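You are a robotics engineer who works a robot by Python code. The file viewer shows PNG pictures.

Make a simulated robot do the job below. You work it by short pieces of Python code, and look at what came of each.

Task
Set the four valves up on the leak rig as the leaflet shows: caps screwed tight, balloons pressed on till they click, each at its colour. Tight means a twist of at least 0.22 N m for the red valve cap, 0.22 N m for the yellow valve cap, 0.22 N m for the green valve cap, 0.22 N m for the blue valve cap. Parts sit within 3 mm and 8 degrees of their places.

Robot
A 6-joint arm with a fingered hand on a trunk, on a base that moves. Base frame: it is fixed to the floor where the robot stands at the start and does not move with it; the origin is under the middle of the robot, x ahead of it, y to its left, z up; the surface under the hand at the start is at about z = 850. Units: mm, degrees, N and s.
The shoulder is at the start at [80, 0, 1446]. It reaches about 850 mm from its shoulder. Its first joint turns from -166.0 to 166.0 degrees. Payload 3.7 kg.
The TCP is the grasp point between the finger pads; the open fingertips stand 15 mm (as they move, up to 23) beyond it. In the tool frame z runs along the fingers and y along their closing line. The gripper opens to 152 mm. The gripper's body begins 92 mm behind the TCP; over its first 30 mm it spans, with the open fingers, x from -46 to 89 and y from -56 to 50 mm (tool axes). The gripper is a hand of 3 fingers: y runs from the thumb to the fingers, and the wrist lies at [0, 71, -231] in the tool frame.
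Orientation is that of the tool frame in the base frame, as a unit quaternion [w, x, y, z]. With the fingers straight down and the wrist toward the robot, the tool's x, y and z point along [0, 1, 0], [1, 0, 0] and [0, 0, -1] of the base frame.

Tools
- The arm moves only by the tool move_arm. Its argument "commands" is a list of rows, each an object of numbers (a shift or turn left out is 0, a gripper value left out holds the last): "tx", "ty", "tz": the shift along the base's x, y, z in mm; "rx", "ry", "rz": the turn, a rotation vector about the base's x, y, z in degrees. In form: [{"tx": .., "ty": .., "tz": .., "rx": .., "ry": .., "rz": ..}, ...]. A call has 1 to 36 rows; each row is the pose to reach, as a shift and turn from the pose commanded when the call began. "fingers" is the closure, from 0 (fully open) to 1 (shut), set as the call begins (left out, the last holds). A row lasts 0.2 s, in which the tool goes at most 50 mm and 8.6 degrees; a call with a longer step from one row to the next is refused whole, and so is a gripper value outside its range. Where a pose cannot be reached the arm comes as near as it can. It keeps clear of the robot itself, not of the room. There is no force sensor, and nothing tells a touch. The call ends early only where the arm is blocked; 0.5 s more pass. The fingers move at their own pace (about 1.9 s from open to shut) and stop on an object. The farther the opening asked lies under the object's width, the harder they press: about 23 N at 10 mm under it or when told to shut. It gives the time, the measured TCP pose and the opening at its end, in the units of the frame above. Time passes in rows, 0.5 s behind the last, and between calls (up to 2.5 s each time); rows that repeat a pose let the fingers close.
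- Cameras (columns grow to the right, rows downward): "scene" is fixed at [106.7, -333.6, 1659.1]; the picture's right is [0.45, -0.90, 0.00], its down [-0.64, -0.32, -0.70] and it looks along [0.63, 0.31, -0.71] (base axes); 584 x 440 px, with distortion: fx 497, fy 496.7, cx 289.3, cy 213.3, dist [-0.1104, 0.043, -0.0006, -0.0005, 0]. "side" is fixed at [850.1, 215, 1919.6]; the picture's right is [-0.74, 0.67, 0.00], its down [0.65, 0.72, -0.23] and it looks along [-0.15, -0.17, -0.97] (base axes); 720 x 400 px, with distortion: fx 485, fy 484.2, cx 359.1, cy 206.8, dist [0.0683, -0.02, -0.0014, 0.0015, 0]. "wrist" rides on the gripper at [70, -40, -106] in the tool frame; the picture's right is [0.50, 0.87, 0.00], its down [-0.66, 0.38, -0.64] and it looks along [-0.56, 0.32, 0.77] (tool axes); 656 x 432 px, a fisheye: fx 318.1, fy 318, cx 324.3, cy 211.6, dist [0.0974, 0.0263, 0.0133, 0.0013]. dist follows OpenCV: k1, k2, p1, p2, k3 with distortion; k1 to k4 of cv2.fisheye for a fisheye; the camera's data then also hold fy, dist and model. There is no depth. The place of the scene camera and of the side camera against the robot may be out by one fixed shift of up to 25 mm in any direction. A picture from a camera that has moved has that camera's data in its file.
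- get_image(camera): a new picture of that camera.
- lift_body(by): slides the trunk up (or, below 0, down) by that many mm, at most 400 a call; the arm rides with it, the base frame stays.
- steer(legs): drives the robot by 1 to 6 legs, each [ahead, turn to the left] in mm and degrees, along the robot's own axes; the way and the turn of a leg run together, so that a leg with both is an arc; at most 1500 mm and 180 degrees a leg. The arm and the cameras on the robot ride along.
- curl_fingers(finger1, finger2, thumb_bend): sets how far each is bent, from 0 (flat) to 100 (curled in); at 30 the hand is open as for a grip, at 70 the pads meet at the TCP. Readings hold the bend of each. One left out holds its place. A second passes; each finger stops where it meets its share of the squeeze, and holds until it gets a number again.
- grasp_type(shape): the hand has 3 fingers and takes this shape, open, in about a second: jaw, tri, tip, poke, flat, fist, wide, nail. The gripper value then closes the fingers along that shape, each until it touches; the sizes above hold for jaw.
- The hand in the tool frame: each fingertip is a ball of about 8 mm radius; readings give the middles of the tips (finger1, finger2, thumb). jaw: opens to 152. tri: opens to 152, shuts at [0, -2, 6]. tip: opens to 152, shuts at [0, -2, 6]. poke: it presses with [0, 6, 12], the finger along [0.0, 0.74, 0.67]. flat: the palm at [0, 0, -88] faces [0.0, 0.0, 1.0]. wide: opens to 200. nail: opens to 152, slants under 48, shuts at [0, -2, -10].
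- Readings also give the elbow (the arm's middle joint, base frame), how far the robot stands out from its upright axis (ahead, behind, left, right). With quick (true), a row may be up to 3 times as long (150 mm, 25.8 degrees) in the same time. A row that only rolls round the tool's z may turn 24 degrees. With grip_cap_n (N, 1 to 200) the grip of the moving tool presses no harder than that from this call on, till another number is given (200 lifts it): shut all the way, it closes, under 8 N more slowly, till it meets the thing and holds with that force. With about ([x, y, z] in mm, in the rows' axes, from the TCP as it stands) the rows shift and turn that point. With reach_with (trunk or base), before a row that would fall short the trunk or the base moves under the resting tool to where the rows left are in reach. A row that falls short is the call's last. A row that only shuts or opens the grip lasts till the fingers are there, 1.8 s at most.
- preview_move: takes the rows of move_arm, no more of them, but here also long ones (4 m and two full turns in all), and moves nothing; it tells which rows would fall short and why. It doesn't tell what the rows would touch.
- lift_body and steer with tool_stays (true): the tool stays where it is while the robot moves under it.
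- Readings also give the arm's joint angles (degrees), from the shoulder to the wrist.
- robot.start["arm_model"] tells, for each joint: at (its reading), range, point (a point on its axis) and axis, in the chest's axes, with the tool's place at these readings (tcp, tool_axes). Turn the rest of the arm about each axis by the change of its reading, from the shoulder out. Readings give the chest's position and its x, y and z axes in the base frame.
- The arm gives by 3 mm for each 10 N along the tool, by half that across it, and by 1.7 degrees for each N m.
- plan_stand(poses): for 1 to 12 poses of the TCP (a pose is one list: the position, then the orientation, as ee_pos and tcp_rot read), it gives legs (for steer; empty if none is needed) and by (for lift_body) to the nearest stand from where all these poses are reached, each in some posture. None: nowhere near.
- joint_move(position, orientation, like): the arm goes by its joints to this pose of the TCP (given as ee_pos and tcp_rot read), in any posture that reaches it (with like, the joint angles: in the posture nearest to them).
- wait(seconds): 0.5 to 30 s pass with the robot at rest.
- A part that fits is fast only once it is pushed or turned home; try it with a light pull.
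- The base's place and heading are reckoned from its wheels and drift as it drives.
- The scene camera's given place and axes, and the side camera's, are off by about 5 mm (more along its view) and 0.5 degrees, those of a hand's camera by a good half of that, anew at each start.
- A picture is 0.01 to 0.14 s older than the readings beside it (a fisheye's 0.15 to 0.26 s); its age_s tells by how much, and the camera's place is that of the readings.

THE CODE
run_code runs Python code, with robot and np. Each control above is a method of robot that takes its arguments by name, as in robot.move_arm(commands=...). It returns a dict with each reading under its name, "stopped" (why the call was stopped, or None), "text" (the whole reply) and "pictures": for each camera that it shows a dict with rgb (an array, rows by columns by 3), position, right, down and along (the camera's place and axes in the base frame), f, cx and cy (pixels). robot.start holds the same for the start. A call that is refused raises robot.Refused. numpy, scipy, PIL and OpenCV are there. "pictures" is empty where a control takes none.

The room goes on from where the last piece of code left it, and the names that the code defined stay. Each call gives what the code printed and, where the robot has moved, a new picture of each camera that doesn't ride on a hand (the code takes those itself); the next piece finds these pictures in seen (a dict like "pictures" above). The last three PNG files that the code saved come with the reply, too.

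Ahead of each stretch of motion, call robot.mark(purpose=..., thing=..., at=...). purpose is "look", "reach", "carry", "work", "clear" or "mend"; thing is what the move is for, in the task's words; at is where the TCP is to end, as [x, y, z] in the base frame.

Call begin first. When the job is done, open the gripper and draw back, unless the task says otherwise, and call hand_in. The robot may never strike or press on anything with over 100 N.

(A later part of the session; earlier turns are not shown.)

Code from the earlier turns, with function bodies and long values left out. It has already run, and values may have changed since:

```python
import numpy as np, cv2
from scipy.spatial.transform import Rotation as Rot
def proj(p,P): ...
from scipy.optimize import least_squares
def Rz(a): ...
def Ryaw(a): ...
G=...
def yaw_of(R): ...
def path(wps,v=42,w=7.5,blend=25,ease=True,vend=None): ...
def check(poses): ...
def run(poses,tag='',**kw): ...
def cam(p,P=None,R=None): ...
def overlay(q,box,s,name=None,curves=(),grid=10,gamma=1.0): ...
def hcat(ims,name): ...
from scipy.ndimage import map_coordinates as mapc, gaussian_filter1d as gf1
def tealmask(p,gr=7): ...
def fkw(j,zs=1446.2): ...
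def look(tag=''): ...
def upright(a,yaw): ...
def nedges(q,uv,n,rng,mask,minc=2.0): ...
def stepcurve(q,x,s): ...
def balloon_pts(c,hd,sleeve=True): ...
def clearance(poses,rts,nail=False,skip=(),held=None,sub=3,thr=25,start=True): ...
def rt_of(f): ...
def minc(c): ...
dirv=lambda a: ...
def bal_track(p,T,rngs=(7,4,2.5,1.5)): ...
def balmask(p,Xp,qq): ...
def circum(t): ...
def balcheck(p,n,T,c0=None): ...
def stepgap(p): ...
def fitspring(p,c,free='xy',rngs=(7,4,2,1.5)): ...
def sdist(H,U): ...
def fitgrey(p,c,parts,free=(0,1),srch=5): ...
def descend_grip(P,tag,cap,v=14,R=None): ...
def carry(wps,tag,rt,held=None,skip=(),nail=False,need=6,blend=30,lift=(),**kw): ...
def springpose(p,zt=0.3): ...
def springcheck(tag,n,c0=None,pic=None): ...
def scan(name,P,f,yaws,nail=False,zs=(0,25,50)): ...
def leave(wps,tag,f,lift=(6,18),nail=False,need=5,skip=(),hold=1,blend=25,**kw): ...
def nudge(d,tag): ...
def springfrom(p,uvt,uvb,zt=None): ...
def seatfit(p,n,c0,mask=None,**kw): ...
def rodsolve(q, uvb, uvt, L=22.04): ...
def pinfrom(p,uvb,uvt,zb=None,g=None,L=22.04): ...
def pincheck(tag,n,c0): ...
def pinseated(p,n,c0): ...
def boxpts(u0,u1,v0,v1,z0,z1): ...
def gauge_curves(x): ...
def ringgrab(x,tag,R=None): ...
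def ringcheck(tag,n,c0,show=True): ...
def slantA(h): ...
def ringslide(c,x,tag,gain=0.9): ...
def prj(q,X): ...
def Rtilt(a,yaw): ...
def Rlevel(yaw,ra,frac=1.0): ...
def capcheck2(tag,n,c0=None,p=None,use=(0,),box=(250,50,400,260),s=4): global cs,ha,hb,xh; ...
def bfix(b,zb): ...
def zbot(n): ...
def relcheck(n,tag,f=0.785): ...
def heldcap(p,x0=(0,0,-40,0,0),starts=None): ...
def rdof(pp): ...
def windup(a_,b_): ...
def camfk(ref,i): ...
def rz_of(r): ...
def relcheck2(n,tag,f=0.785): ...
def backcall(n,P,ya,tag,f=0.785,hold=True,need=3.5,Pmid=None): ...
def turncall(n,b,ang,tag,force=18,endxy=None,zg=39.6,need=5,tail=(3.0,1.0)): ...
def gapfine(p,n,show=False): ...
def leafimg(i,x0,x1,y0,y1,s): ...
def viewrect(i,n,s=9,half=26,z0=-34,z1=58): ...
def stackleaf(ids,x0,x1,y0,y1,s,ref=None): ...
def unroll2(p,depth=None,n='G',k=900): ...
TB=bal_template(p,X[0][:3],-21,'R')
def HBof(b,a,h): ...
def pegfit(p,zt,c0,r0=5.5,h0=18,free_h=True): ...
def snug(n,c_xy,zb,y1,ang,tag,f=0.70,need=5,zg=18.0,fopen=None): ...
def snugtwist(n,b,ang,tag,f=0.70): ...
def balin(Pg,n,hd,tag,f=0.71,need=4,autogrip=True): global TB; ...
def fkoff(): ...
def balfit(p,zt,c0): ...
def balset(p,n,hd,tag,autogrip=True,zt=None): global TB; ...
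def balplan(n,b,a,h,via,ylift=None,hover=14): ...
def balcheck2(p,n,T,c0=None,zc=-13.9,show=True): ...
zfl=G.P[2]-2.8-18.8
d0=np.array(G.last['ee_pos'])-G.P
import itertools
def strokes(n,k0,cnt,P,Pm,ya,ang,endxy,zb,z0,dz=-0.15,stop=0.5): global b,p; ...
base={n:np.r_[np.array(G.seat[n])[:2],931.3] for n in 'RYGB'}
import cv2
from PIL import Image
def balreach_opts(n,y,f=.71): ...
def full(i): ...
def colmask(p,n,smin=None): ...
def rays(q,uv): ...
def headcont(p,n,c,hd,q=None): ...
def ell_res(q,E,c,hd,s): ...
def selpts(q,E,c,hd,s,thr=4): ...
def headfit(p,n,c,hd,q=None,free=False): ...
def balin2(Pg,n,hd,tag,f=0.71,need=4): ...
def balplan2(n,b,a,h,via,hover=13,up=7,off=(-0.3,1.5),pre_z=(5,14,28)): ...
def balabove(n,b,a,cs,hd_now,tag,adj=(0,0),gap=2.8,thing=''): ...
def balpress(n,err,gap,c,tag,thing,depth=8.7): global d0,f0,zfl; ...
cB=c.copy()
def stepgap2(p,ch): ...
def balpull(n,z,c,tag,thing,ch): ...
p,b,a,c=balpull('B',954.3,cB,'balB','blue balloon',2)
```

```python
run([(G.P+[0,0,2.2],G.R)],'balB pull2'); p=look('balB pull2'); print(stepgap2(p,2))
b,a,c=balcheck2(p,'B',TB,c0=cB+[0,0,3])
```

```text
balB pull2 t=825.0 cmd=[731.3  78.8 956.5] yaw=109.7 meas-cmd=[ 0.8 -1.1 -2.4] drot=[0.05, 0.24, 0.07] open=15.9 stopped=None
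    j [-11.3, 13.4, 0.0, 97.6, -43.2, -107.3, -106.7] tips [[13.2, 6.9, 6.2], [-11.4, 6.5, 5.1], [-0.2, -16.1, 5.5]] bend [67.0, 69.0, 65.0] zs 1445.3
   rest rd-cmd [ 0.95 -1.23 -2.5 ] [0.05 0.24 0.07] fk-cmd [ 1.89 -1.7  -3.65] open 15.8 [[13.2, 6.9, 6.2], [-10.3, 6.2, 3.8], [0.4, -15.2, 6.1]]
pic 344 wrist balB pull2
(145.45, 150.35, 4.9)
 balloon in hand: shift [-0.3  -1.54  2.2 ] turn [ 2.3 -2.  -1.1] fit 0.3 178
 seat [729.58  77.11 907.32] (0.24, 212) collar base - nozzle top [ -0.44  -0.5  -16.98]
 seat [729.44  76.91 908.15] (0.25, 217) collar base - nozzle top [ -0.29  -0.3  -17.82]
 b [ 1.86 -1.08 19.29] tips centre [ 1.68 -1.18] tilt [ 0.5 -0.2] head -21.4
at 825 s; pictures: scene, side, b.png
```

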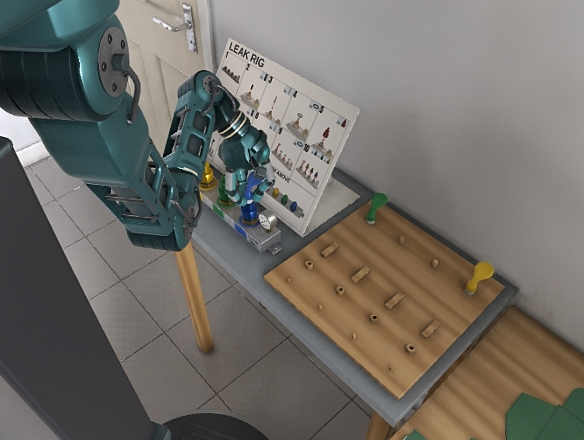

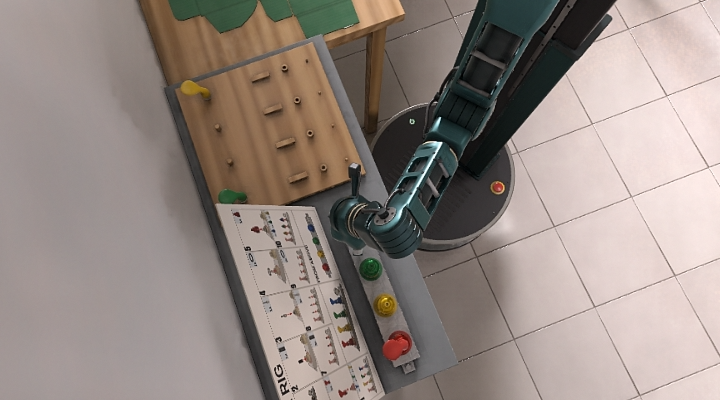

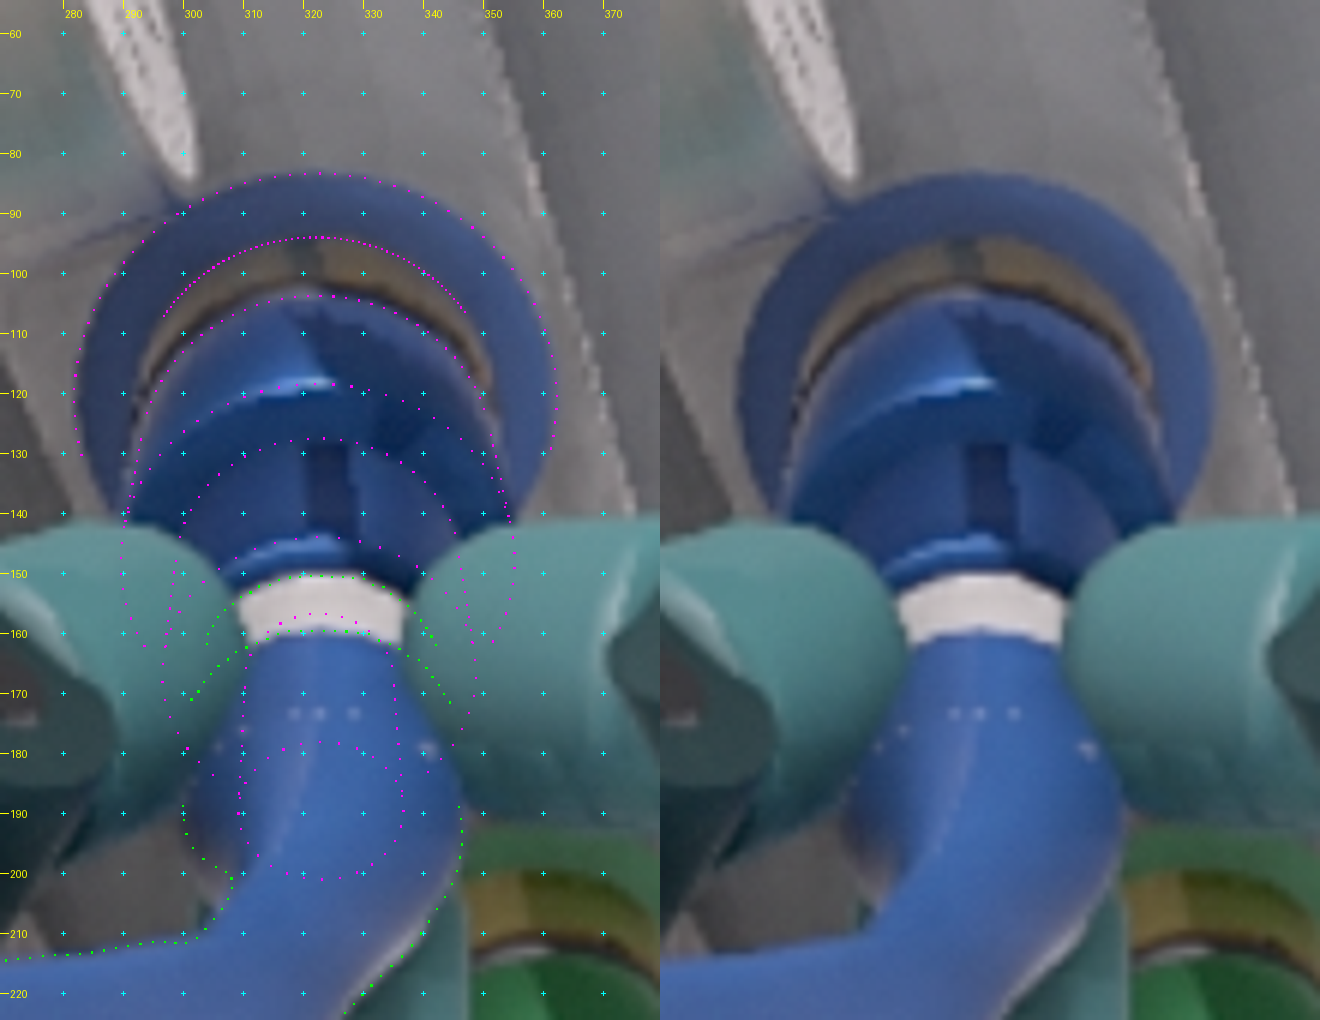

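```python
G.obs['balB']=balloon_pts(base['B'],-21)
for y in (112,118,124,130,136): 
    c,hd=G.bal['G']; Pg=np.array(c,float)+[0,0,21.7]
    print(y,clearance([(Pg+[0,0,z],Ryaw(y)) for z in (0,30,60)],rt_of(.71),False,('balG',),thr=30,start=False),balreach_opts('G',y)[:3])
L=G.obs['leaf']; print(L.min(0),L.max(0)); print(L[np.argsort(L[:,1])[:5]])
```

```text
112 {'leaf': (-1.9, 'wrist', 0)} [(-1.9, 14.2, -1.9, 171, 34, 35), (-1.9, 12.0, -1.9, 171, 30, 35), (-1.9, 11.5, -1.9, 179, 34, 35)]
118 {'leaf': (2.5, 'wrist', 0), 'wall': (28.0, 'th1', 1)} [(2.5, 14.0, 2.5, 177, 34, 37), (2.5, 11.6, 2.5, 177, 30, 38), (2.5, 11.3, 2.5, 185, 34, 37)]
124 {'leaf': (6.6, 'wrist', 0), 'wall': (24.1, 'th1', 0)} [(5.5, 13.3, 5.5, 183, 34, 31), (5.5, 8.2, 5.5, 191, 26, 31), (5.4, 11.2, 5.4, 191, 34, 30)]
130 {'leaf': (10.4, 'wrist', 0), 'wall': (20.8, 'th1', 1)} [(4.9, 11.2, 4.9, 197, 34, 23), (4.8, 9.4, 4.8, 197, 30, 24), (4.5, 6.5, 4.5, 197, 26, 24)]
136 {'leaf': (14.1, 'wrist', 0), 'wall': (18.0, 'th1', 0)} [(3.4, 11.4, 3.4, 203, 34, 16), (3.2, 8.1, 3.2, 203, 30, 17), (3.0, 4.7, 3.0, 211, 26, 17)]
[760.   -90.64 849.  ] [1049.14  354.7  1103.25]
[[ 900.04  -90.64 1103.25]
 [ 897.66  -89.75 1098.94]
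 [ 895.29  -88.85 1094.63]
 [ 892.92  -87.96 1090.32]
 [ 890.54  -87.07 1086.01]]
at 825 s; pictures: none, as the robot has not moved
```

```python
y=133; n='G'; print(balreach_opts('G',y,f=.68)); c,hd=G.bal[n]; Pg=np.array(c,float)+[0,0,21.7]
P0=G.P.copy(); R_=G.R.copy(); res=[]
Pb=Pg+32*dirv(196)+[0,0,14]
for al,m,dz in itertools.product((160,170,180),(34,44),(8,16)):
    W1=P0+m*dirv(al)+[0,0,dz]
    ps=[(P0,R_)]+path([(W1,Ryaw(112)),(W1+[-2,-45,8],Ryaw(120)),(np.array([740,-85,975.]),Ryaw(128)),(Pb+[-14,-2,52],Ryaw(y)),(Pb,Ryaw(y))],blend=18)
    c_=clearance(ps,rt_of(.68),False,(),thr=18,start=False,sub=3); res.append((minc(c_),al,m,dz,len(ps),round(check(ps).min(),1),c_,ps))
res.sort(key=lambda r:-r[0])
for r in res[:6]: print(r[:-1])
```

```text
[(5.2, 12.0, 5.2, 200, 34, 20), (5.1, 9.3, 5.1, 200, 30, 20), (4.8, 5.7, 4.8, 200, 26, 21), (4.5, 6.2, 4.5, 208, 26, 21), (4.4, 6.7, 4.4, 208, 30, 20), (4.2, 8.2, 4.2, 208, 34, 20)]
(6.3, 180, 44, 16, 12, np.float64(6.0), {'balB': (6.3, 'f23', 1), 'capB': (10.8, 'f23', 1), 'balG': (10.9, 'th2', 10)})
(5.9, 170, 44, 8, 12, np.float64(6.0), {'balB': (5.9, 'th2', 0), 'capB': (10.8, 'th3', 0), 'balG': (10.9, 'th2', 10), 'leaf': (17.9, 'f21', 8)})
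(5.4, 170, 44, 16, 12, np.float64(5.0), {'balB': (5.4, 'th2', 0), 'balG': (10.9, 'th2', 10), 'capB': (11.6, 'th3', 0), 'leaf': (17.8, 'f21', 8)})
(4.7, 180, 44, 8, 12, np.float64(6.0), {'balB': (4.7, 'f23', 1), 'capB': (8.5, 'f23', 1), 'balG': (10.9, 'th2', 10)})
(3.6, 160, 44, 16, 12, np.float64(5.0), {'balB': (3.6, 'th2', 0), 'capB': (8.6, 'th3', 0), 'balG': (10.9, 'th2', 10), 'leaf': (17.7, 'f21', 8)})
(3.3, 160, 44, 8, 12, np.float64(6.0), {'balB': (3.3, 'f22', 3), 'capB': (7.4, 'th3', 0), 'balG': (10.9, 'th2', 10), 'leaf': (17.7, 'f21', 8)})
at 825 s; pictures: none, as the robot has not moved
```

```python
Pb=Pg+33*dirv(198)+[0,0,14]; W1=P0+46*dirv(176)+[0,0,13]
ps=[(P0,R_)]+path([(W1,Ryaw(112)),(W1+[-3,-45,10],Ryaw(120)),(np.array([738,-88,975.]),Ryaw(128)),(Pb+[-14,-3,52],Ryaw(y)),(Pb,Ryaw(y))],blend=16)
c_=clearance(ps,rt_of(.68),False,(),thr=18,start=False,sub=4); print(c_,check(ps)); assert minc(c_)>=5.5
robot.mark(purpose='reach',thing='green balloon',at=[float(v) for v in np.round(Pg,1)])
run(ps,'leave balB, to balG',fingers=.68)
p=look('beside balG'); q=cam(p)
zt=858.3-fkoff()[2]; X,e2=balfit(p,zt,Pg); print(X,e2)
try: print('head',headfit(p,'G',X[:3],hd))
except Exception as ex: print(repr(ex))
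hcat([overlay(q,(160,60,400,330),4,None,[stepcurve(q,X,G.bs),balloon_pts(X[:3],hd,False)],gamma=.7)],'a.png')
```

```text
{'balB': (6.2, 'th2', 0), 'capB': (12.1, 'f23', 1), 'balG': (12.4, 'th2', 10)} [ 7.  6.  7. 13. 19. 24. 28. 25. 22. 21. 24. 26.]
leave balB, to balG t=829.4 cmd=[ 832.3 -167.2  893.2] yaw=133.0 meas-cmd=[ 2.9 -1.   0.5] drot=[-0.15, 0.06, -0.04] open=49.3 stopped=None
    j [26.9, 26.1, 0.0, 64.8, -21.3, -56.2, -145.9] tips [[27.8, 16.0, 5.0], [-28.1, 16.2, 5.6], [-0.6, -33.7, 5.6]] bend [58.0, 57.0, 57.0] zs 1446.9
   rest rd-cmd [ 2.88 -0.6   0.5 ] [-0.11 -0.04 -0.04] fk-cmd [ 3.07 -0.86  0.97] open 49.3 [[27.8, 16.0, 5.0], [-28.1, 16.2, 5.6], [-0.6, -33.7, 5.6]]
pic 345 wrist beside balG
[ 860.7  -155.06  857.33    0.      0.  ] (0.23, 57)
head (np.float64(-12.5), 0.66, 95)
at 830 s; pictures: scene, side, a.png
```

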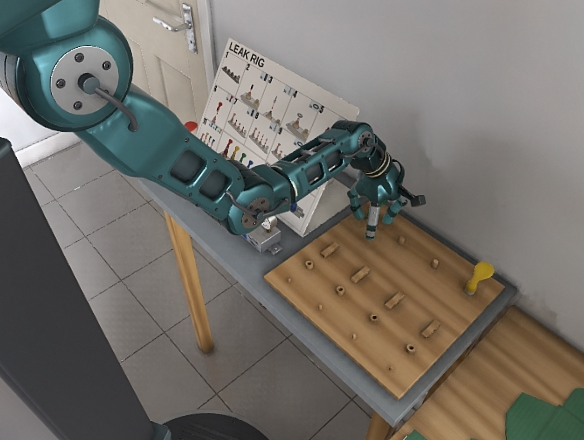

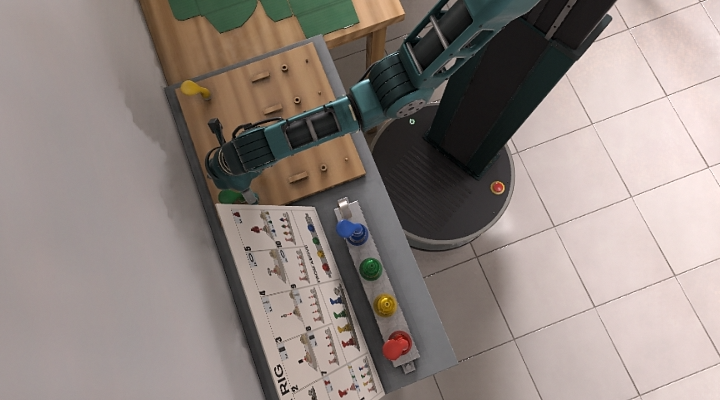

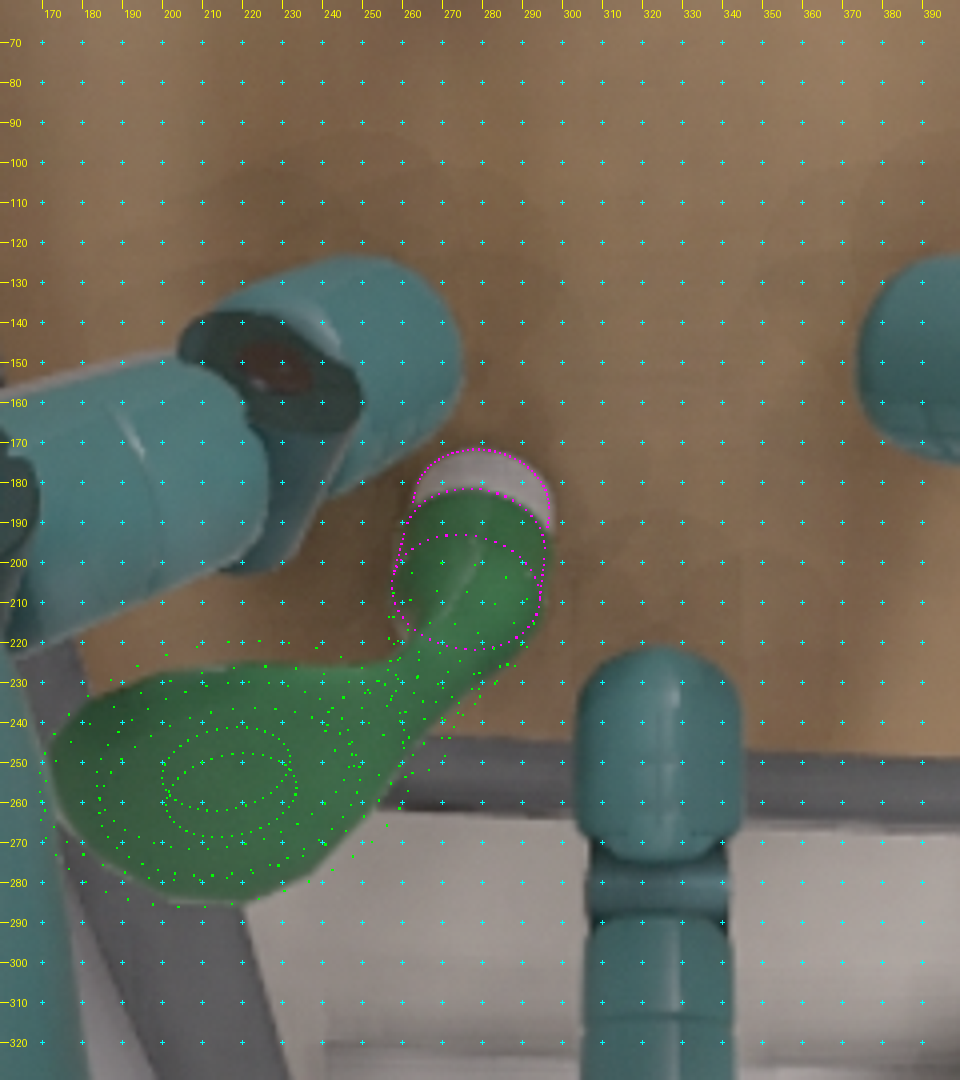

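```python
XG=X.copy(); pG=p
def headcontN(p,n,c,hd,q=None):
    q=cam(p) if q is None else q; m=colmask(p,n).astype(np.uint8); hc=np.array(c)+22*dirv(hd)+[0,0,52]; u=proj(q,hc[None])[0]
    nl,lab=cv2.connectedComponents(m); l=lab[int(np.clip(u[1],0,431)),int(np.clip(u[0],0,655))]; assert l>0
    cs_,_=cv2.findContours((lab==l).astype(np.uint8),cv2.RETR_EXTERNAL,cv2.CHAIN_APPROX_NONE); C=max(cs_,key=len)[:,0].astype(float)
    Cs=np.stack([np.convolve(np.r_[C[-4:,k],C[:,k],C[:4,k]],np.ones(9)/9,'valid') for k in (0,1)],1); T=np.roll(Cs,-4,0)-np.roll(Cs,4,0); T/=np.linalg.norm(T,axis=1)[:,None]+1e-9; N=np.c_[T[:,1],-T[:,0]]
    if np.median(np.einsum('ni,ni->n',Cs-Cs.mean(0),N))<0: N=-N
    E,ok=nedges(q,Cs,N,2.5,np.zeros(m.shape,bool)); tm=tealmask(p,4); ij=Cs.round().astype(int)
    if n=='G': tm=cv2.dilate((tealmask(p,1)&~cv2.dilate((lab==l).astype(np.uint8),np.ones((7,7),np.uint8)).astype(bool)).astype(np.uint8),np.ones((9,9),np.uint8)).astype(bool)
    ok&=~tm[ij[:,1],ij[:,0]]&(ij[:,0]>4)&(ij[:,1]>4)&(ij[:,0]<651)&(ij[:,1]<427)
    return q,E[ok][::2],N[ok][::2]
UU,VV=np.meshgrid(np.linspace(0,np.pi,36),np.linspace(0,2*np.pi,48,endpoint=False)); UU=UU.ravel(); VV=VV.ravel()
def headsurf(s):
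    xc,zc,a_,b_,c_,tl,k1,k2,bend,k3=s; u=np.cos(UU); r=np.sin(UU)
    x=a_*u; y_=b_*r*np.cos(VV)*(1+k1*u+k2*u*u); z=c_*r*np.sin(VV)*(1+k3*u)+bend*u*u
    return np.c_[x,y_,z]@Rot.from_euler('y',-tl,degrees=True).as_matrix().T+[xc,0,zc],u
def hres(v,hd,s,sel=None):
    q,E,N,c,Q=v; S,u=headsurf(s); uv=proj(q,S@Rz(hd).T@Q.T+c)
    if sel is not None: E,N=E[sel],N[sel]
    D=N@uv.T; i=D.argmax(1); sc=np.linalg.norm(q['position']-c-[0,0,50])/325
    return ((N*E).sum(1)-D[np.arange(len(E)),i])*sc,u[i],np.linalg.norm(uv[i]-E,axis=1)*sc
VW={}
def addview(i,n,grp,c0,hd,fit=True):
    pp=G.pics[i]; c0=np.array(c0,float)
    if fit:
        r=pp['rd']; off=fkw(r['joint angles'],r['chest position'][2])[0]-pp['cmdP']
        Xi,e=balfit(pp,c0[2]-off[2],c0-[off[0]-2,off[1]+1.5,0]); c0=Xi[:3]
    else: e=None
    q,E,N=headcontN(pp,n,c0,hd); VW[i,n]=(grp,(q,E,N,c0,np.eye(3))); print(i,n,np.round(c0,1),e,len(E))
for i in (88,296,337,338): addview(i,'B','B',(800.3,-319.5,858.3),-2)
addview(89,'R','R0',(831,-235.5,858.3),-40); addview(297,'R','R1',(831,-235.5,858.3),-40)
addview(345,'G','G',(862,-155,858.3),-16)
pp=G.pics[302]; addview(302,'R','Rcap',pp['cmdP']+pp['cmdR']@np.array([0.09,1.13,20.5]),-21,False)
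pp=G.pics[343]; addview(343,'B','Bcap',pp['cmdP']+pp['cmdR']@np.array([1.85,-1.06,18.87]),-21,False)
hds={'B':-2,'R0':-40,'R1':-38,'G':-16,'Rcap':-21,'Bcap':-21}; s=np.array([23.5,51.5,17.5,18,4,10,0.15,0,0,0.]); names=list(hds)
for it,thr in enumerate((5,3,2,1.5)):
    sel={}
    for k,(g,v) in VW.items():
        r,u,dd=hres(v,hds[g],s); sel[k]=(u>-0.35)&(np.abs(r)<thr)&(dd<9)
    def F(x): return np.concatenate([hres(v,x[names.index(g)],x[len(names):],sel[k])[0] for k,(g,v) in VW.items()]+[[(x[-6]-4)/4,x[-1]/.5,x[-2]/6,x[-3]/.5]])
    o=least_squares(F,np.r_[[hds[k] for k in names],s],loss='soft_l1',f_scale=.3,diff_step=None,x_scale='jac'); hds=dict(zip(names,o.x)); s=o.x[len(names):]
    print({k:round(float(v),1) for k,v in hds.items()},np.round(s,2),round(float(np.sqrt(np.mean(o.fun**2))),2),[int(x.sum()) for x in sel.values()])
G.head2=s.copy()
for k,(g,v) in VW.items():
    o=least_squares(lambda x:hres(v,x[0],s,sel[k])[0],[hds[g]],loss='soft_l1',f_scale=.3); print(k,g,round(o.x[0],1),round(float(np.sqrt(np.mean(o.fun**2))),2))
```

```text
88 B [ 800.8 -318.2  859.1] (0.31, 49) 166
296 B [ 800.3 -317.5  857.5] (0.48, 60) 216
337 B [ 797.7 -317.5  857.5] (0.22, 56) 156
338 B [ 798.2 -318.4  858.1] (0.28, 70) 174
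89 R [ 830.9 -235.6  858.6] (0.29, 71) 197
297 R [ 829.3 -235.9  858. ] (0.25, 67) 192
345 G [ 860.4 -155.   857.3] (0.23, 77) 149
302 R [815.3 300.8 935.5] None 163
343 B [729.2  76.6 935.6] None 208
{'B': -4.4, 'R0': -39.8, 'R1': -45.0, 'G': -16.9, 'Rcap': -23.6, 'Bcap': -23.3} [23.   52.67 18.71 18.02  3.33 19.3   0.03 -0.08 -5.06  1.2 ] 0.57 [83, 99, 60, 80, 87, 83, 57, 76, 70]
{'B': -4.4, 'R0': -39.8, 'R1': -44.9, 'G': -16.7, 'Rcap': -23.4, 'Bcap': -23.2} [25.35 53.37 16.65 17.98  3.62 14.64 -0.12  0.   -4.1   1.  ] 0.44 [74, 88, 56, 78, 80, 75, 59, 68, 74]
{'B': -4.3, 'R0': -39.8, 'R1': -44.8, 'G': -16.6, 'Rcap': -23.3, 'Bcap': -23.3} [27.03 53.76 15.15 17.73  3.85 11.93 -0.21  0.05 -3.73  0.84] 0.43 [72, 85, 54, 76, 78, 73, 57, 68, 69]
{'B': -4.3, 'R0': -39.7, 'R1': -44.6, 'G': -16.5, 'Rcap': -23.1, 'Bcap': -23.3} [28.17 53.93 14.14 17.44  4.02  9.32 -0.27  0.11 -3.27  0.73] 0.4 [63, 77, 50, 71, 76, 65, 53, 68, 64]
(88, 'B') B -2.5 0.75
(296, 'B') B -5.0 0.24
(337, 'B') B -4.4 0.2
(338, 'B') B -4.3 0.25
(89, 'R') R0 -39.7 0.26
(297, 'R') R1 -44.6 0.24
(345, 'G') G -16.5 0.3
(302, 'R') Rcap -23.1 0.22
(343, 'B') Bcap -23.3 0.21
at 830 s; pictures: none, as the robot has not moved
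```

```python
def sideavg(k=6):
    L=[robot.get_image(camera='side')['pictures']['side'] for _ in range(k)]; q=dict(L[0]); q['rgbf']=np.mean([l['rgb'].astype(float) for l in L],0); return q
sd=sideavg(); print({k:v for k,v in sd.items() if k not in('rgb','rgbf')})
def sproj(q,P):
    d=np.asarray(P,float)-np.array(q['position']); X=np.c_[d@np.array(q['right']),d@np.array(q['down']),d@np.array(q['along'])]
    uv,_=cv2.projectPoints(X,np.zeros(3),np.zeros(3),np.array([[485,0,359.1],[0,484.2,206.8],[0,0,1.]]),np.array([0.0683,-0.02,-0.0014,0.0015,0])); return uv[:,0]
def showside(sd,sh,hd={}):
    x0,y0,x1,y1=325,205,425,375; k=7
    im=cv2.resize(np.clip(sd['rgbf'][y0:y1,x0:x1]*1.25,0,255).astype(np.uint8),None,fx=k,fy=k,interpolation=cv2.INTER_CUBIC); im0=im.copy()
    for n in 'RYGB':
        s_=np.array(G.seat[n],float); A=np.linspace(0,2*np.pi,40); pts=[s_+np.c_[G.ss[0]*np.cos(A),G.ss[0]*np.sin(A),0*A+G.ss[1]]]
        if n in hd:
            S,u=headsurf(G.head2); uv=sproj(sd,S@Rz(hd[n]).T+s_+[0,0,29])+sh; H=cv2.convexHull(((uv-[x0,y0]+.5)*k-.5).astype(np.float32))[:,0]
            for w in H[::2]: cv2.circle(im,(int(w[0]),int(w[1])),1,(255,255,255),-1)
        else: pts.append(s_+np.c_[4.5*np.cos(A),4.5*np.sin(A),0*A+47])
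        for w in ((sproj(sd,np.concatenate(pts))+sh-[x0,y0]+.5)*k-.5): cv2.circle(im,(int(w[0]),int(w[1])),1,(255,0,255),-1)
    Image.fromarray(np.hstack([im,im0])).save('a.png')
print(sproj(sd,[np.array(G.seat[n])+[0,0,G.ss[1]] for n in 'RYGB']),G.ss)
showside(sd,np.zeros(2),{'R':-21,'B':-21})
```

```text
{'position': array([ 850.1,  214.9, 1919.6]), 'right': array([-0.74,  0.67,  0.  ]), 'down': array([ 0.65,  0.72, -0.23]), 'along': array([-0.15, -0.17, -0.97]), 'f': 485.0, 'cx': 359.1, 'cy': 206.8, 'fy': 484.2, 'dist': array([ 0.07, -0.02, -0.  ,  0.  ,  0.  ]), 'model': 'radial', 'age_s': 0.097}
[[399.42 340.69]
 [384.6  304.  ]
 [370.66 268.09]
 [357.43 234.34]] [ 24.82 -27.97  18.39 -15.8   11.64   7.28]
at 830 s; pictures: a.png
```

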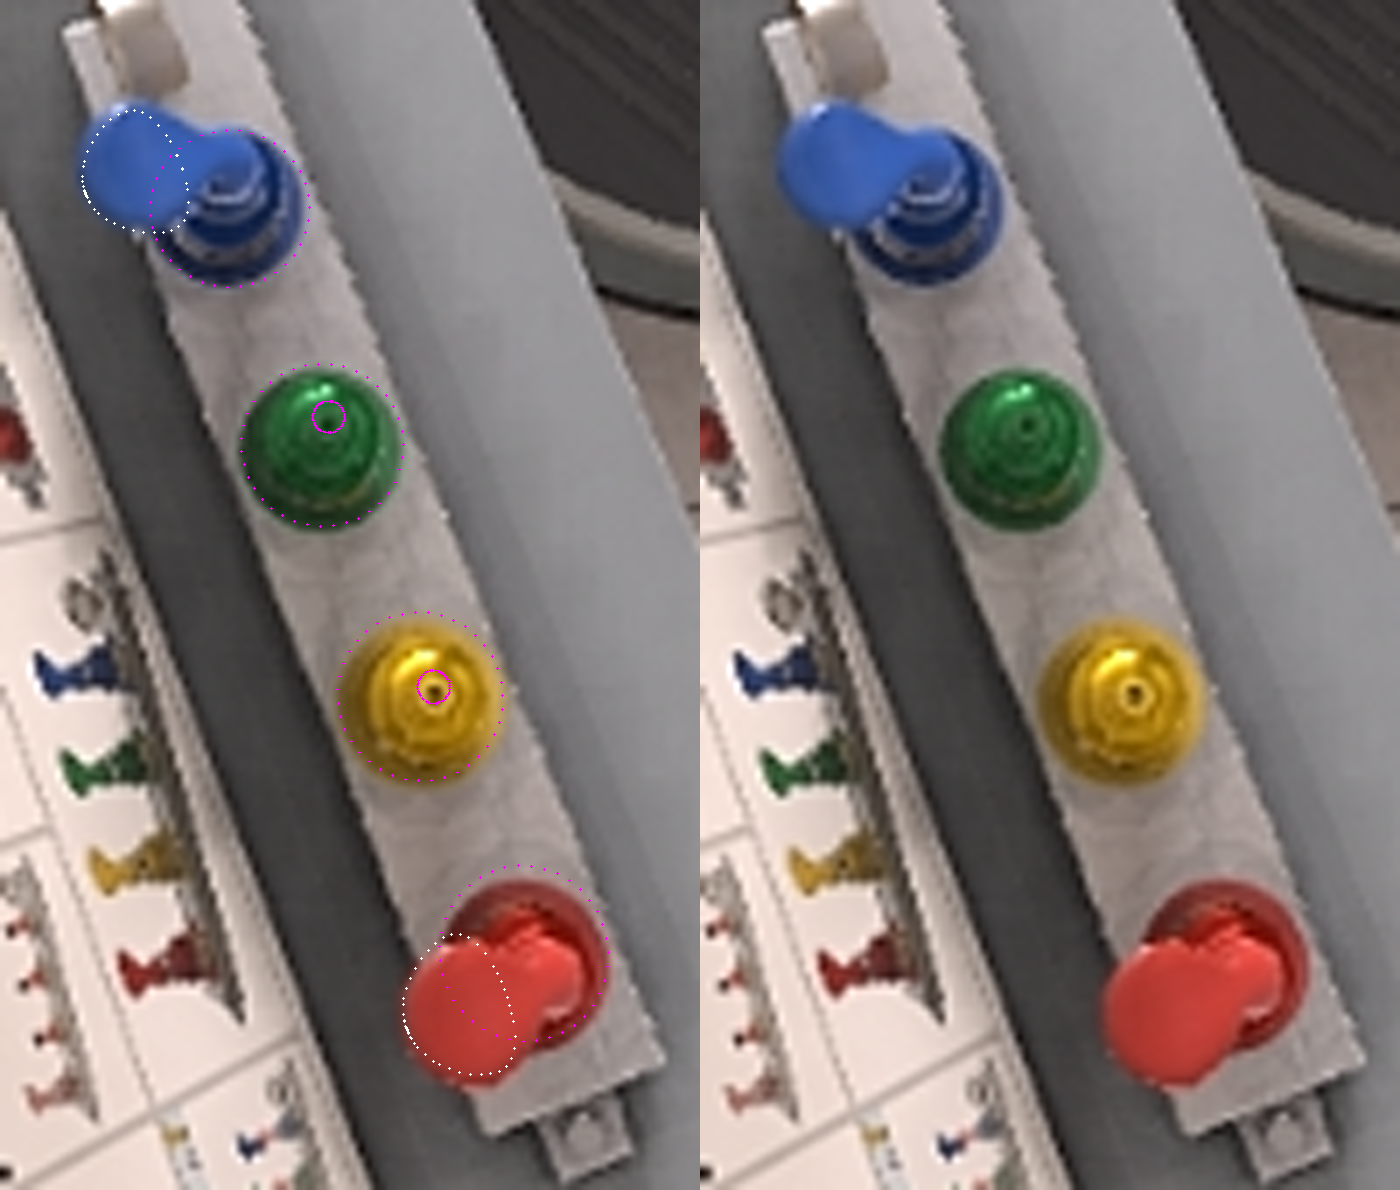

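```python
def headfit2(p,n,c,hd,Q=np.eye(3)):
    q,E,N=headcontN(p,n,c,hd); v=(q,E,N,np.array(c,float),Q)
    for thr in (5,2.5,1.5):
        r,u,dd=hres(v,hd,G.head2); sel=(u>-0.35)&(np.abs(r)<thr)&(dd<9)
        o=least_squares(lambda x:hres(v,x[0],G.head2,sel)[0],[hd],loss='soft_l1',f_scale=.3); hd=o.x[0]
    return round(float(hd),1),round(float(np.sqrt(np.mean(o.fun**2))),2),int(sel.sum())
Pg=np.array([860.8,-154.9,879.3]); G.obs['balG']=balloon_pts([860.8,-154.9,857.6],-16.5)
p,c,r_=balin2(Pg,'G',-16.5,'at balG',f=.68)
if r_: b,a,h=r_[:3]; print(b,a,h)
print(headfit2(G.pics[346],'G',c,-16.5))
```

```text
{'balG': (6.0, 'f23', 2), 'leaf': (12.3, 'wrist', 5)} 26.0
at balG t=831.5 cmd=[ 860.8 -154.9  879.3] yaw=133.0 meas-cmd=[ 2.4 -1.1 -0.9] drot=[-0.11, -0.04, -0.04] open=49.3 stopped=None
    j [24.3, 32.1, 0.0, 50.9, -25.4, -49.9, -139.0] tips [[27.8, 16.0, 5.0], [-28.1, 16.2, 5.6], [-0.6, -33.7, 5.6]] bend [58.0, 57.0, 57.0] zs 1446.9
   rest rd-cmd [ 2.6 -1.1 -0.8] [-0.11 -0.04 -0.04] fk-cmd [ 3.06 -1.12  0.15] open 49.3 [[27.8, 16.0, 5.0], [-28.1, 16.2, 5.6], [-0.6, -33.7, 5.6]]
pic 346 wrist at balG
[ 860.13 -154.77  858.15] (0.3, 69) base in tool [ 0.4   0.55 21.15]
template 215
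at balG grip t=833.9 cmd=[ 860.8 -154.9  879.3] yaw=133.0 meas-cmd=[ 2.6 -1.1 -0.7] drot=[-0.11, -0.04, -0.04] open=17.5 stopped=None
    j [24.3, 32.1, 0.0, 50.9, -25.3, -49.9, -139.0] tips [[13.7, 7.8, 5.3], [-12.6, 7.3, 6.4], [0.0, -16.6, 4.7]] bend [66.0, 67.0, 65.0] zs 1446.9
   rest rd-cmd [ 2.6 -1.  -0.5] [-0.11 -0.04 -0.04] fk-cmd [ 3.66 -0.89  0.64] open 17.2 [[13.9, 7.7, 4.1], [-12.6, 7.3, 6.4], [-0.2, -15.9, 5.7]]
pic 347 wrist at balG grip
 balloon in hand: shift [-0.03 -0.45  0.57] turn [-0.8  0.6  0.6] fit 0.19 189
[ 0.99  0.19 20.57] [ 0.02 -0.    1.  ] [-0.52 -0.86  0.01]
(-16.3, 0.39, 62)
at 834 s; pictures: scene, side, a.png
```

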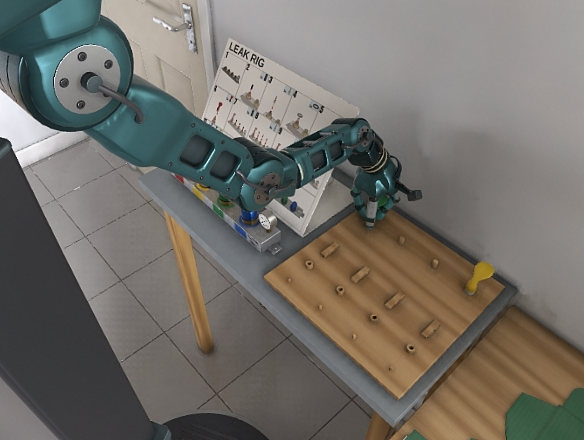

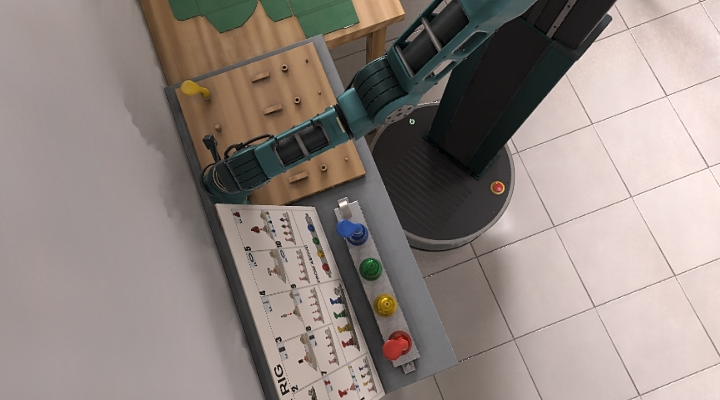

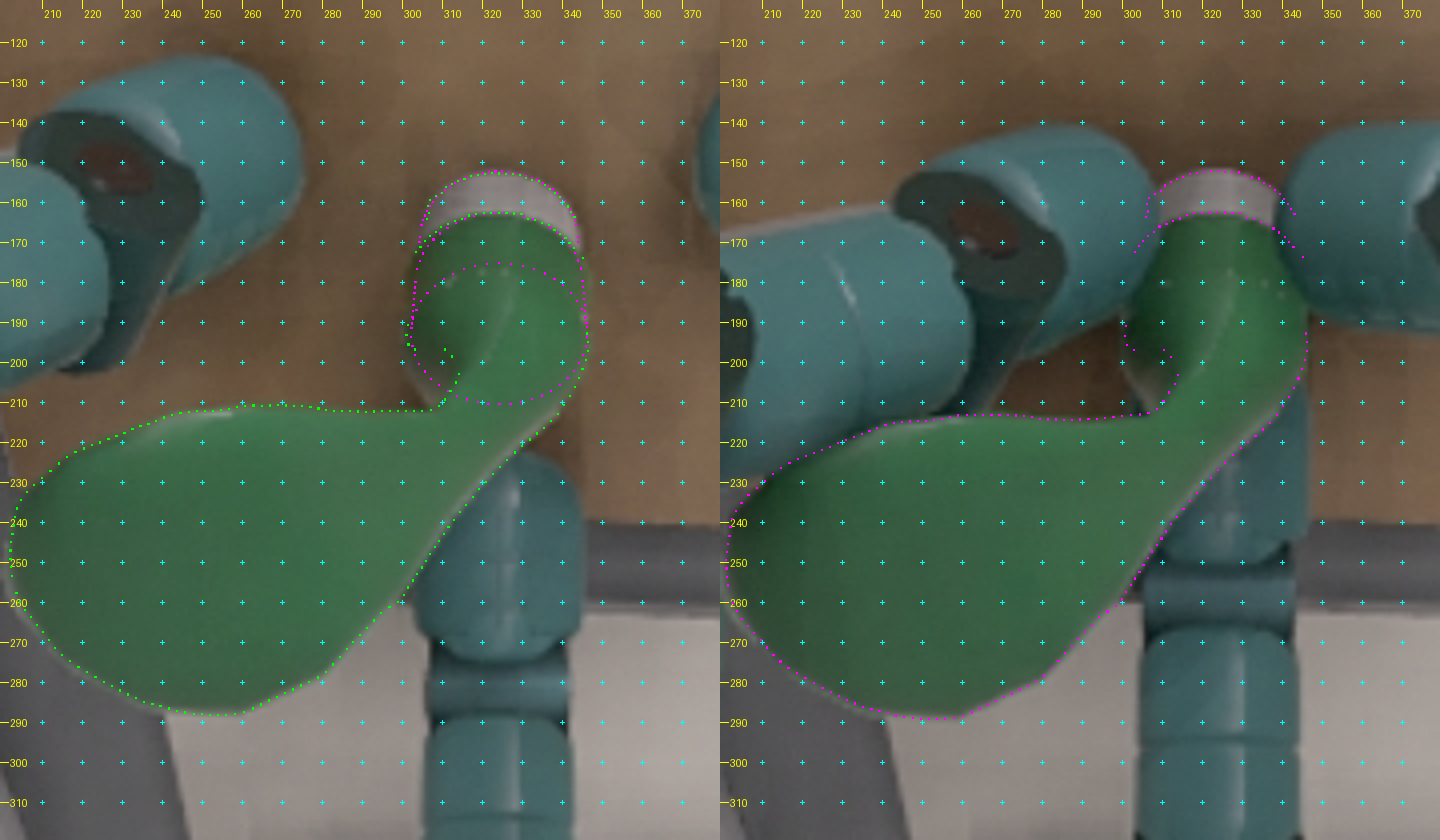

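```python
G.obs.pop('balG',None)
ps,c_,yG=balplan2('G',b,a,h,lambda P0,Ph,y:[(P0+[-22,-8,58],Ryaw(134)),(np.array([765,-95,990.]),Ryaw(135)),(np.array([735,20,1030.]),Ryaw(135)),(Ph+[-4,-8,46],Ryaw(y+2))],off=(-0.8,1.5))
assert minc(c_)>=8 and check(ps).min()>=2.5
robot.mark(purpose='carry',thing='green balloon',at=[float(v) for v in np.round(ps[-1][0],1)])
run(ps,'carry balG',grip_cap_n=23)
p=look('balG hover')
b,a,c=balcheck2(p,'G',TB,c0=G.seat['G']+[0,0,1.5])
```

```text
place yaw 127.9 15 {'leaf': (12.3, 'wrist', 0), 'capG': (12.3, 'held', 14)} [32. 30. 29. 25. 21. 20. 20. 23. 20. 14. 11.  8.  7. 10. 12.]
carry balG t=837.8 cmd=[758.4 151.7 985.1] yaw=127.9 meas-cmd=[ 1.7 -0.4 -0.2] drot=[0.06, 0.32, 0.13] open=17.2 stopped=None
    j [-18.7, 17.8, 0.0, 98.6, -39.5, -102.5, -115.1] tips [[12.1, 6.5, 4.3], [-11.4, 6.8, 6.0], [-0.3, -15.8, 4.9]] bend [68.0, 67.0, 65.0] zs 1446.9
   rest rd-cmd [ 1.53 -0.78  0.01] [0.2  0.25 0.13] fk-cmd [ 2.36 -1.6   1.29] open 16.7 [[12.1, 6.5, 4.3], [-11.4, 6.8, 6.0], [-0.3, -15.8, 4.9]]
pic 348 wrist balG hover
 balloon in hand: shift [ 1.18 -0.32  1.04] turn [-2.2  0.8 -2.9] fit 0.44 174
 seat [757.79 151.32 905.  ] (0.29, 289) collar base - nozzle top [ 1.02 -0.15 12.99]
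 seat [757.83 151.44 904.55] (0.27, 290) collar base - nozzle top [ 0.97 -0.28 13.44]
 b [ 0.32 -0.76 20.09] tips centre [ 0.25 -1.51] tilt [-0.4 -1.4] head -24.5
at 838 s; pictures: scene, side, b.png
```

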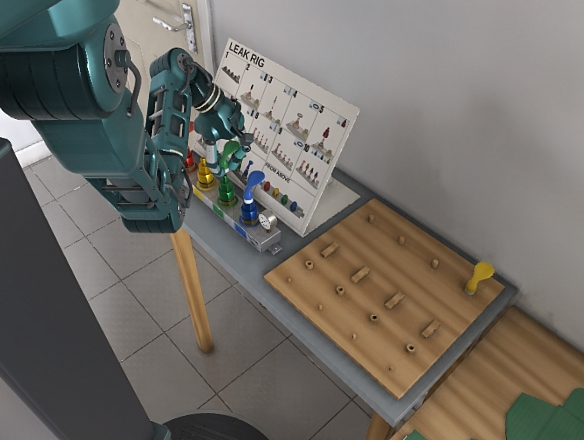

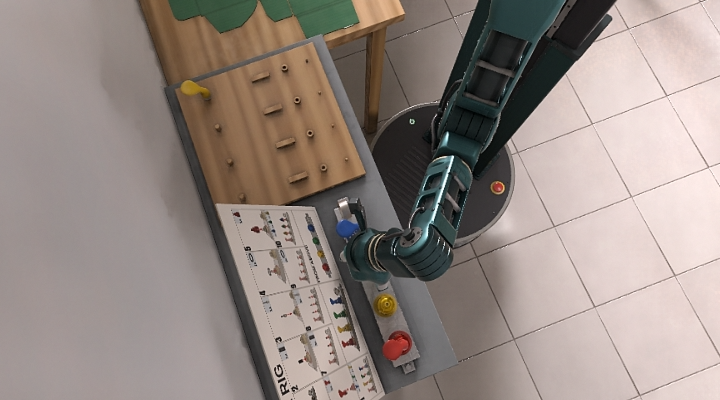

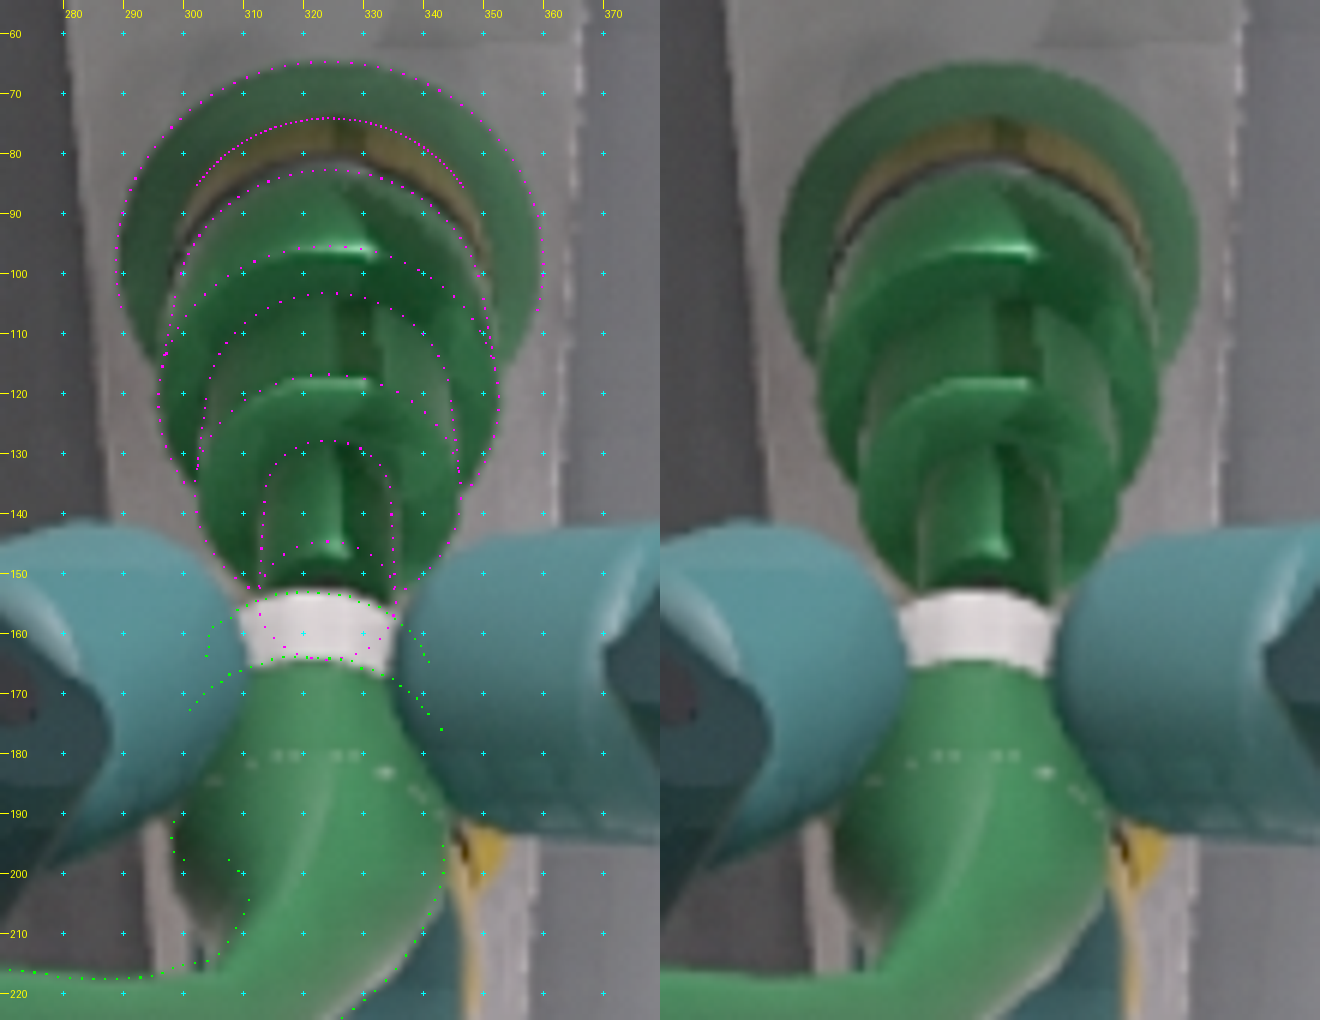

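```python
r_=bal_track(p,TB); print(r_[:3])
Bc=p['cmdP']+p['cmdR']@r_[0]; dn=p['cmdR']@r_[1]; ax=np.cross([0,0,-1.],dn); Q=Rot.from_rotvec(ax).as_matrix()
print(headfit2(p,'G',Bc,-22,Q),headfit2(p,'G',Bc,-22))
hcat([overlay(r_[3],(190,130,380,320),5,None,[r_[4]],gamma=.7)],'a.png')
```

```text
balloon in hand: shift [ 1.18 -0.32  1.04] turn [-2.3  0.8 -2.9] fit 0.44 174
(array([ 0.32, -0.76, 20.1 ]), array([ 0.04, -0.02,  1.  ]), array([-0.46, -0.89,  0.  ]))
(-23.6, 0.32, 24) (-21.1, 0.44, 24)
at 838 s; pictures: a.png
```

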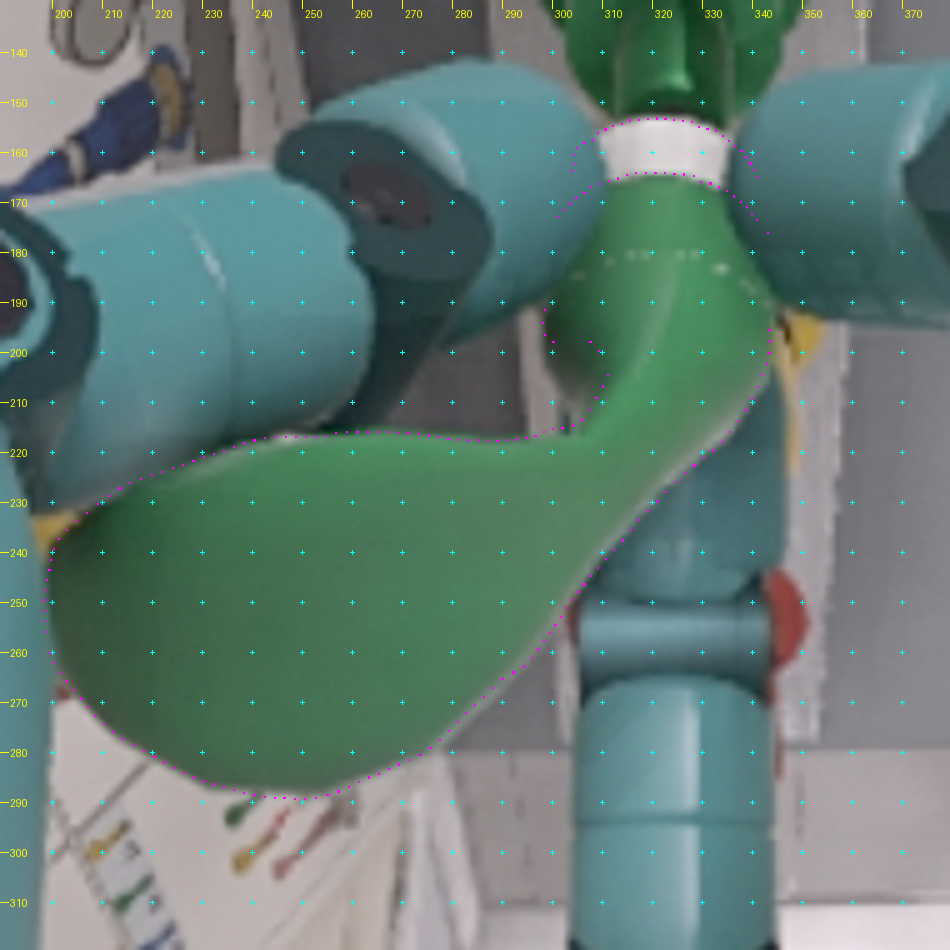

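```python
p,b,a,c=balabove('G',b,a,c,-23.5,'balG above',adj=(0.1,0),thing='green balloon')
```

```text
balG above t=839.2 cmd=[757.4 151.5 974.4] yaw=130.4 meas-cmd=[ 0.6 -2.1 -0.3] drot=[-0.06, 0.16, -0.31] open=16.7 stopped=None
    j [-18.0, 15.9, 0.0, 99.0, -37.4, -99.4, -115.3] tips [[12.1, 6.5, 4.3], [-11.4, 6.8, 6.0], [-0.3, -15.8, 4.9]] bend [68.0, 67.0, 65.0] zs 1446.9
   rest rd-cmd [ 0.54 -2.16 -0.45] [-0.06  0.16 -0.31] fk-cmd [ 1.93 -1.84  0.42] open 16.9 [[12.1, 6.5, 4.3], [-11.4, 6.8, 6.0], [-0.3, -15.8, 4.9]]
pic 349 wrist balG above
 balloon in hand: shift [ 1.17 -0.43  1.18] turn [-2.3  0.8 -3.2] fit 0.38 173
 seat [758.28 152.02 904.55] (0.31, 268) collar base - nozzle top [-0.37 -0.69  2.94]
 seat [758.15 151.63 905.82] (0.32, 263) collar base - nozzle top [-0.23 -0.3   1.66]
 b [ 0.41 -0.83 19.95] tips centre [ 0.25 -1.51] tilt [-0. -0.] head -22.2
at 840 s; pictures: scene, side, b.png
```

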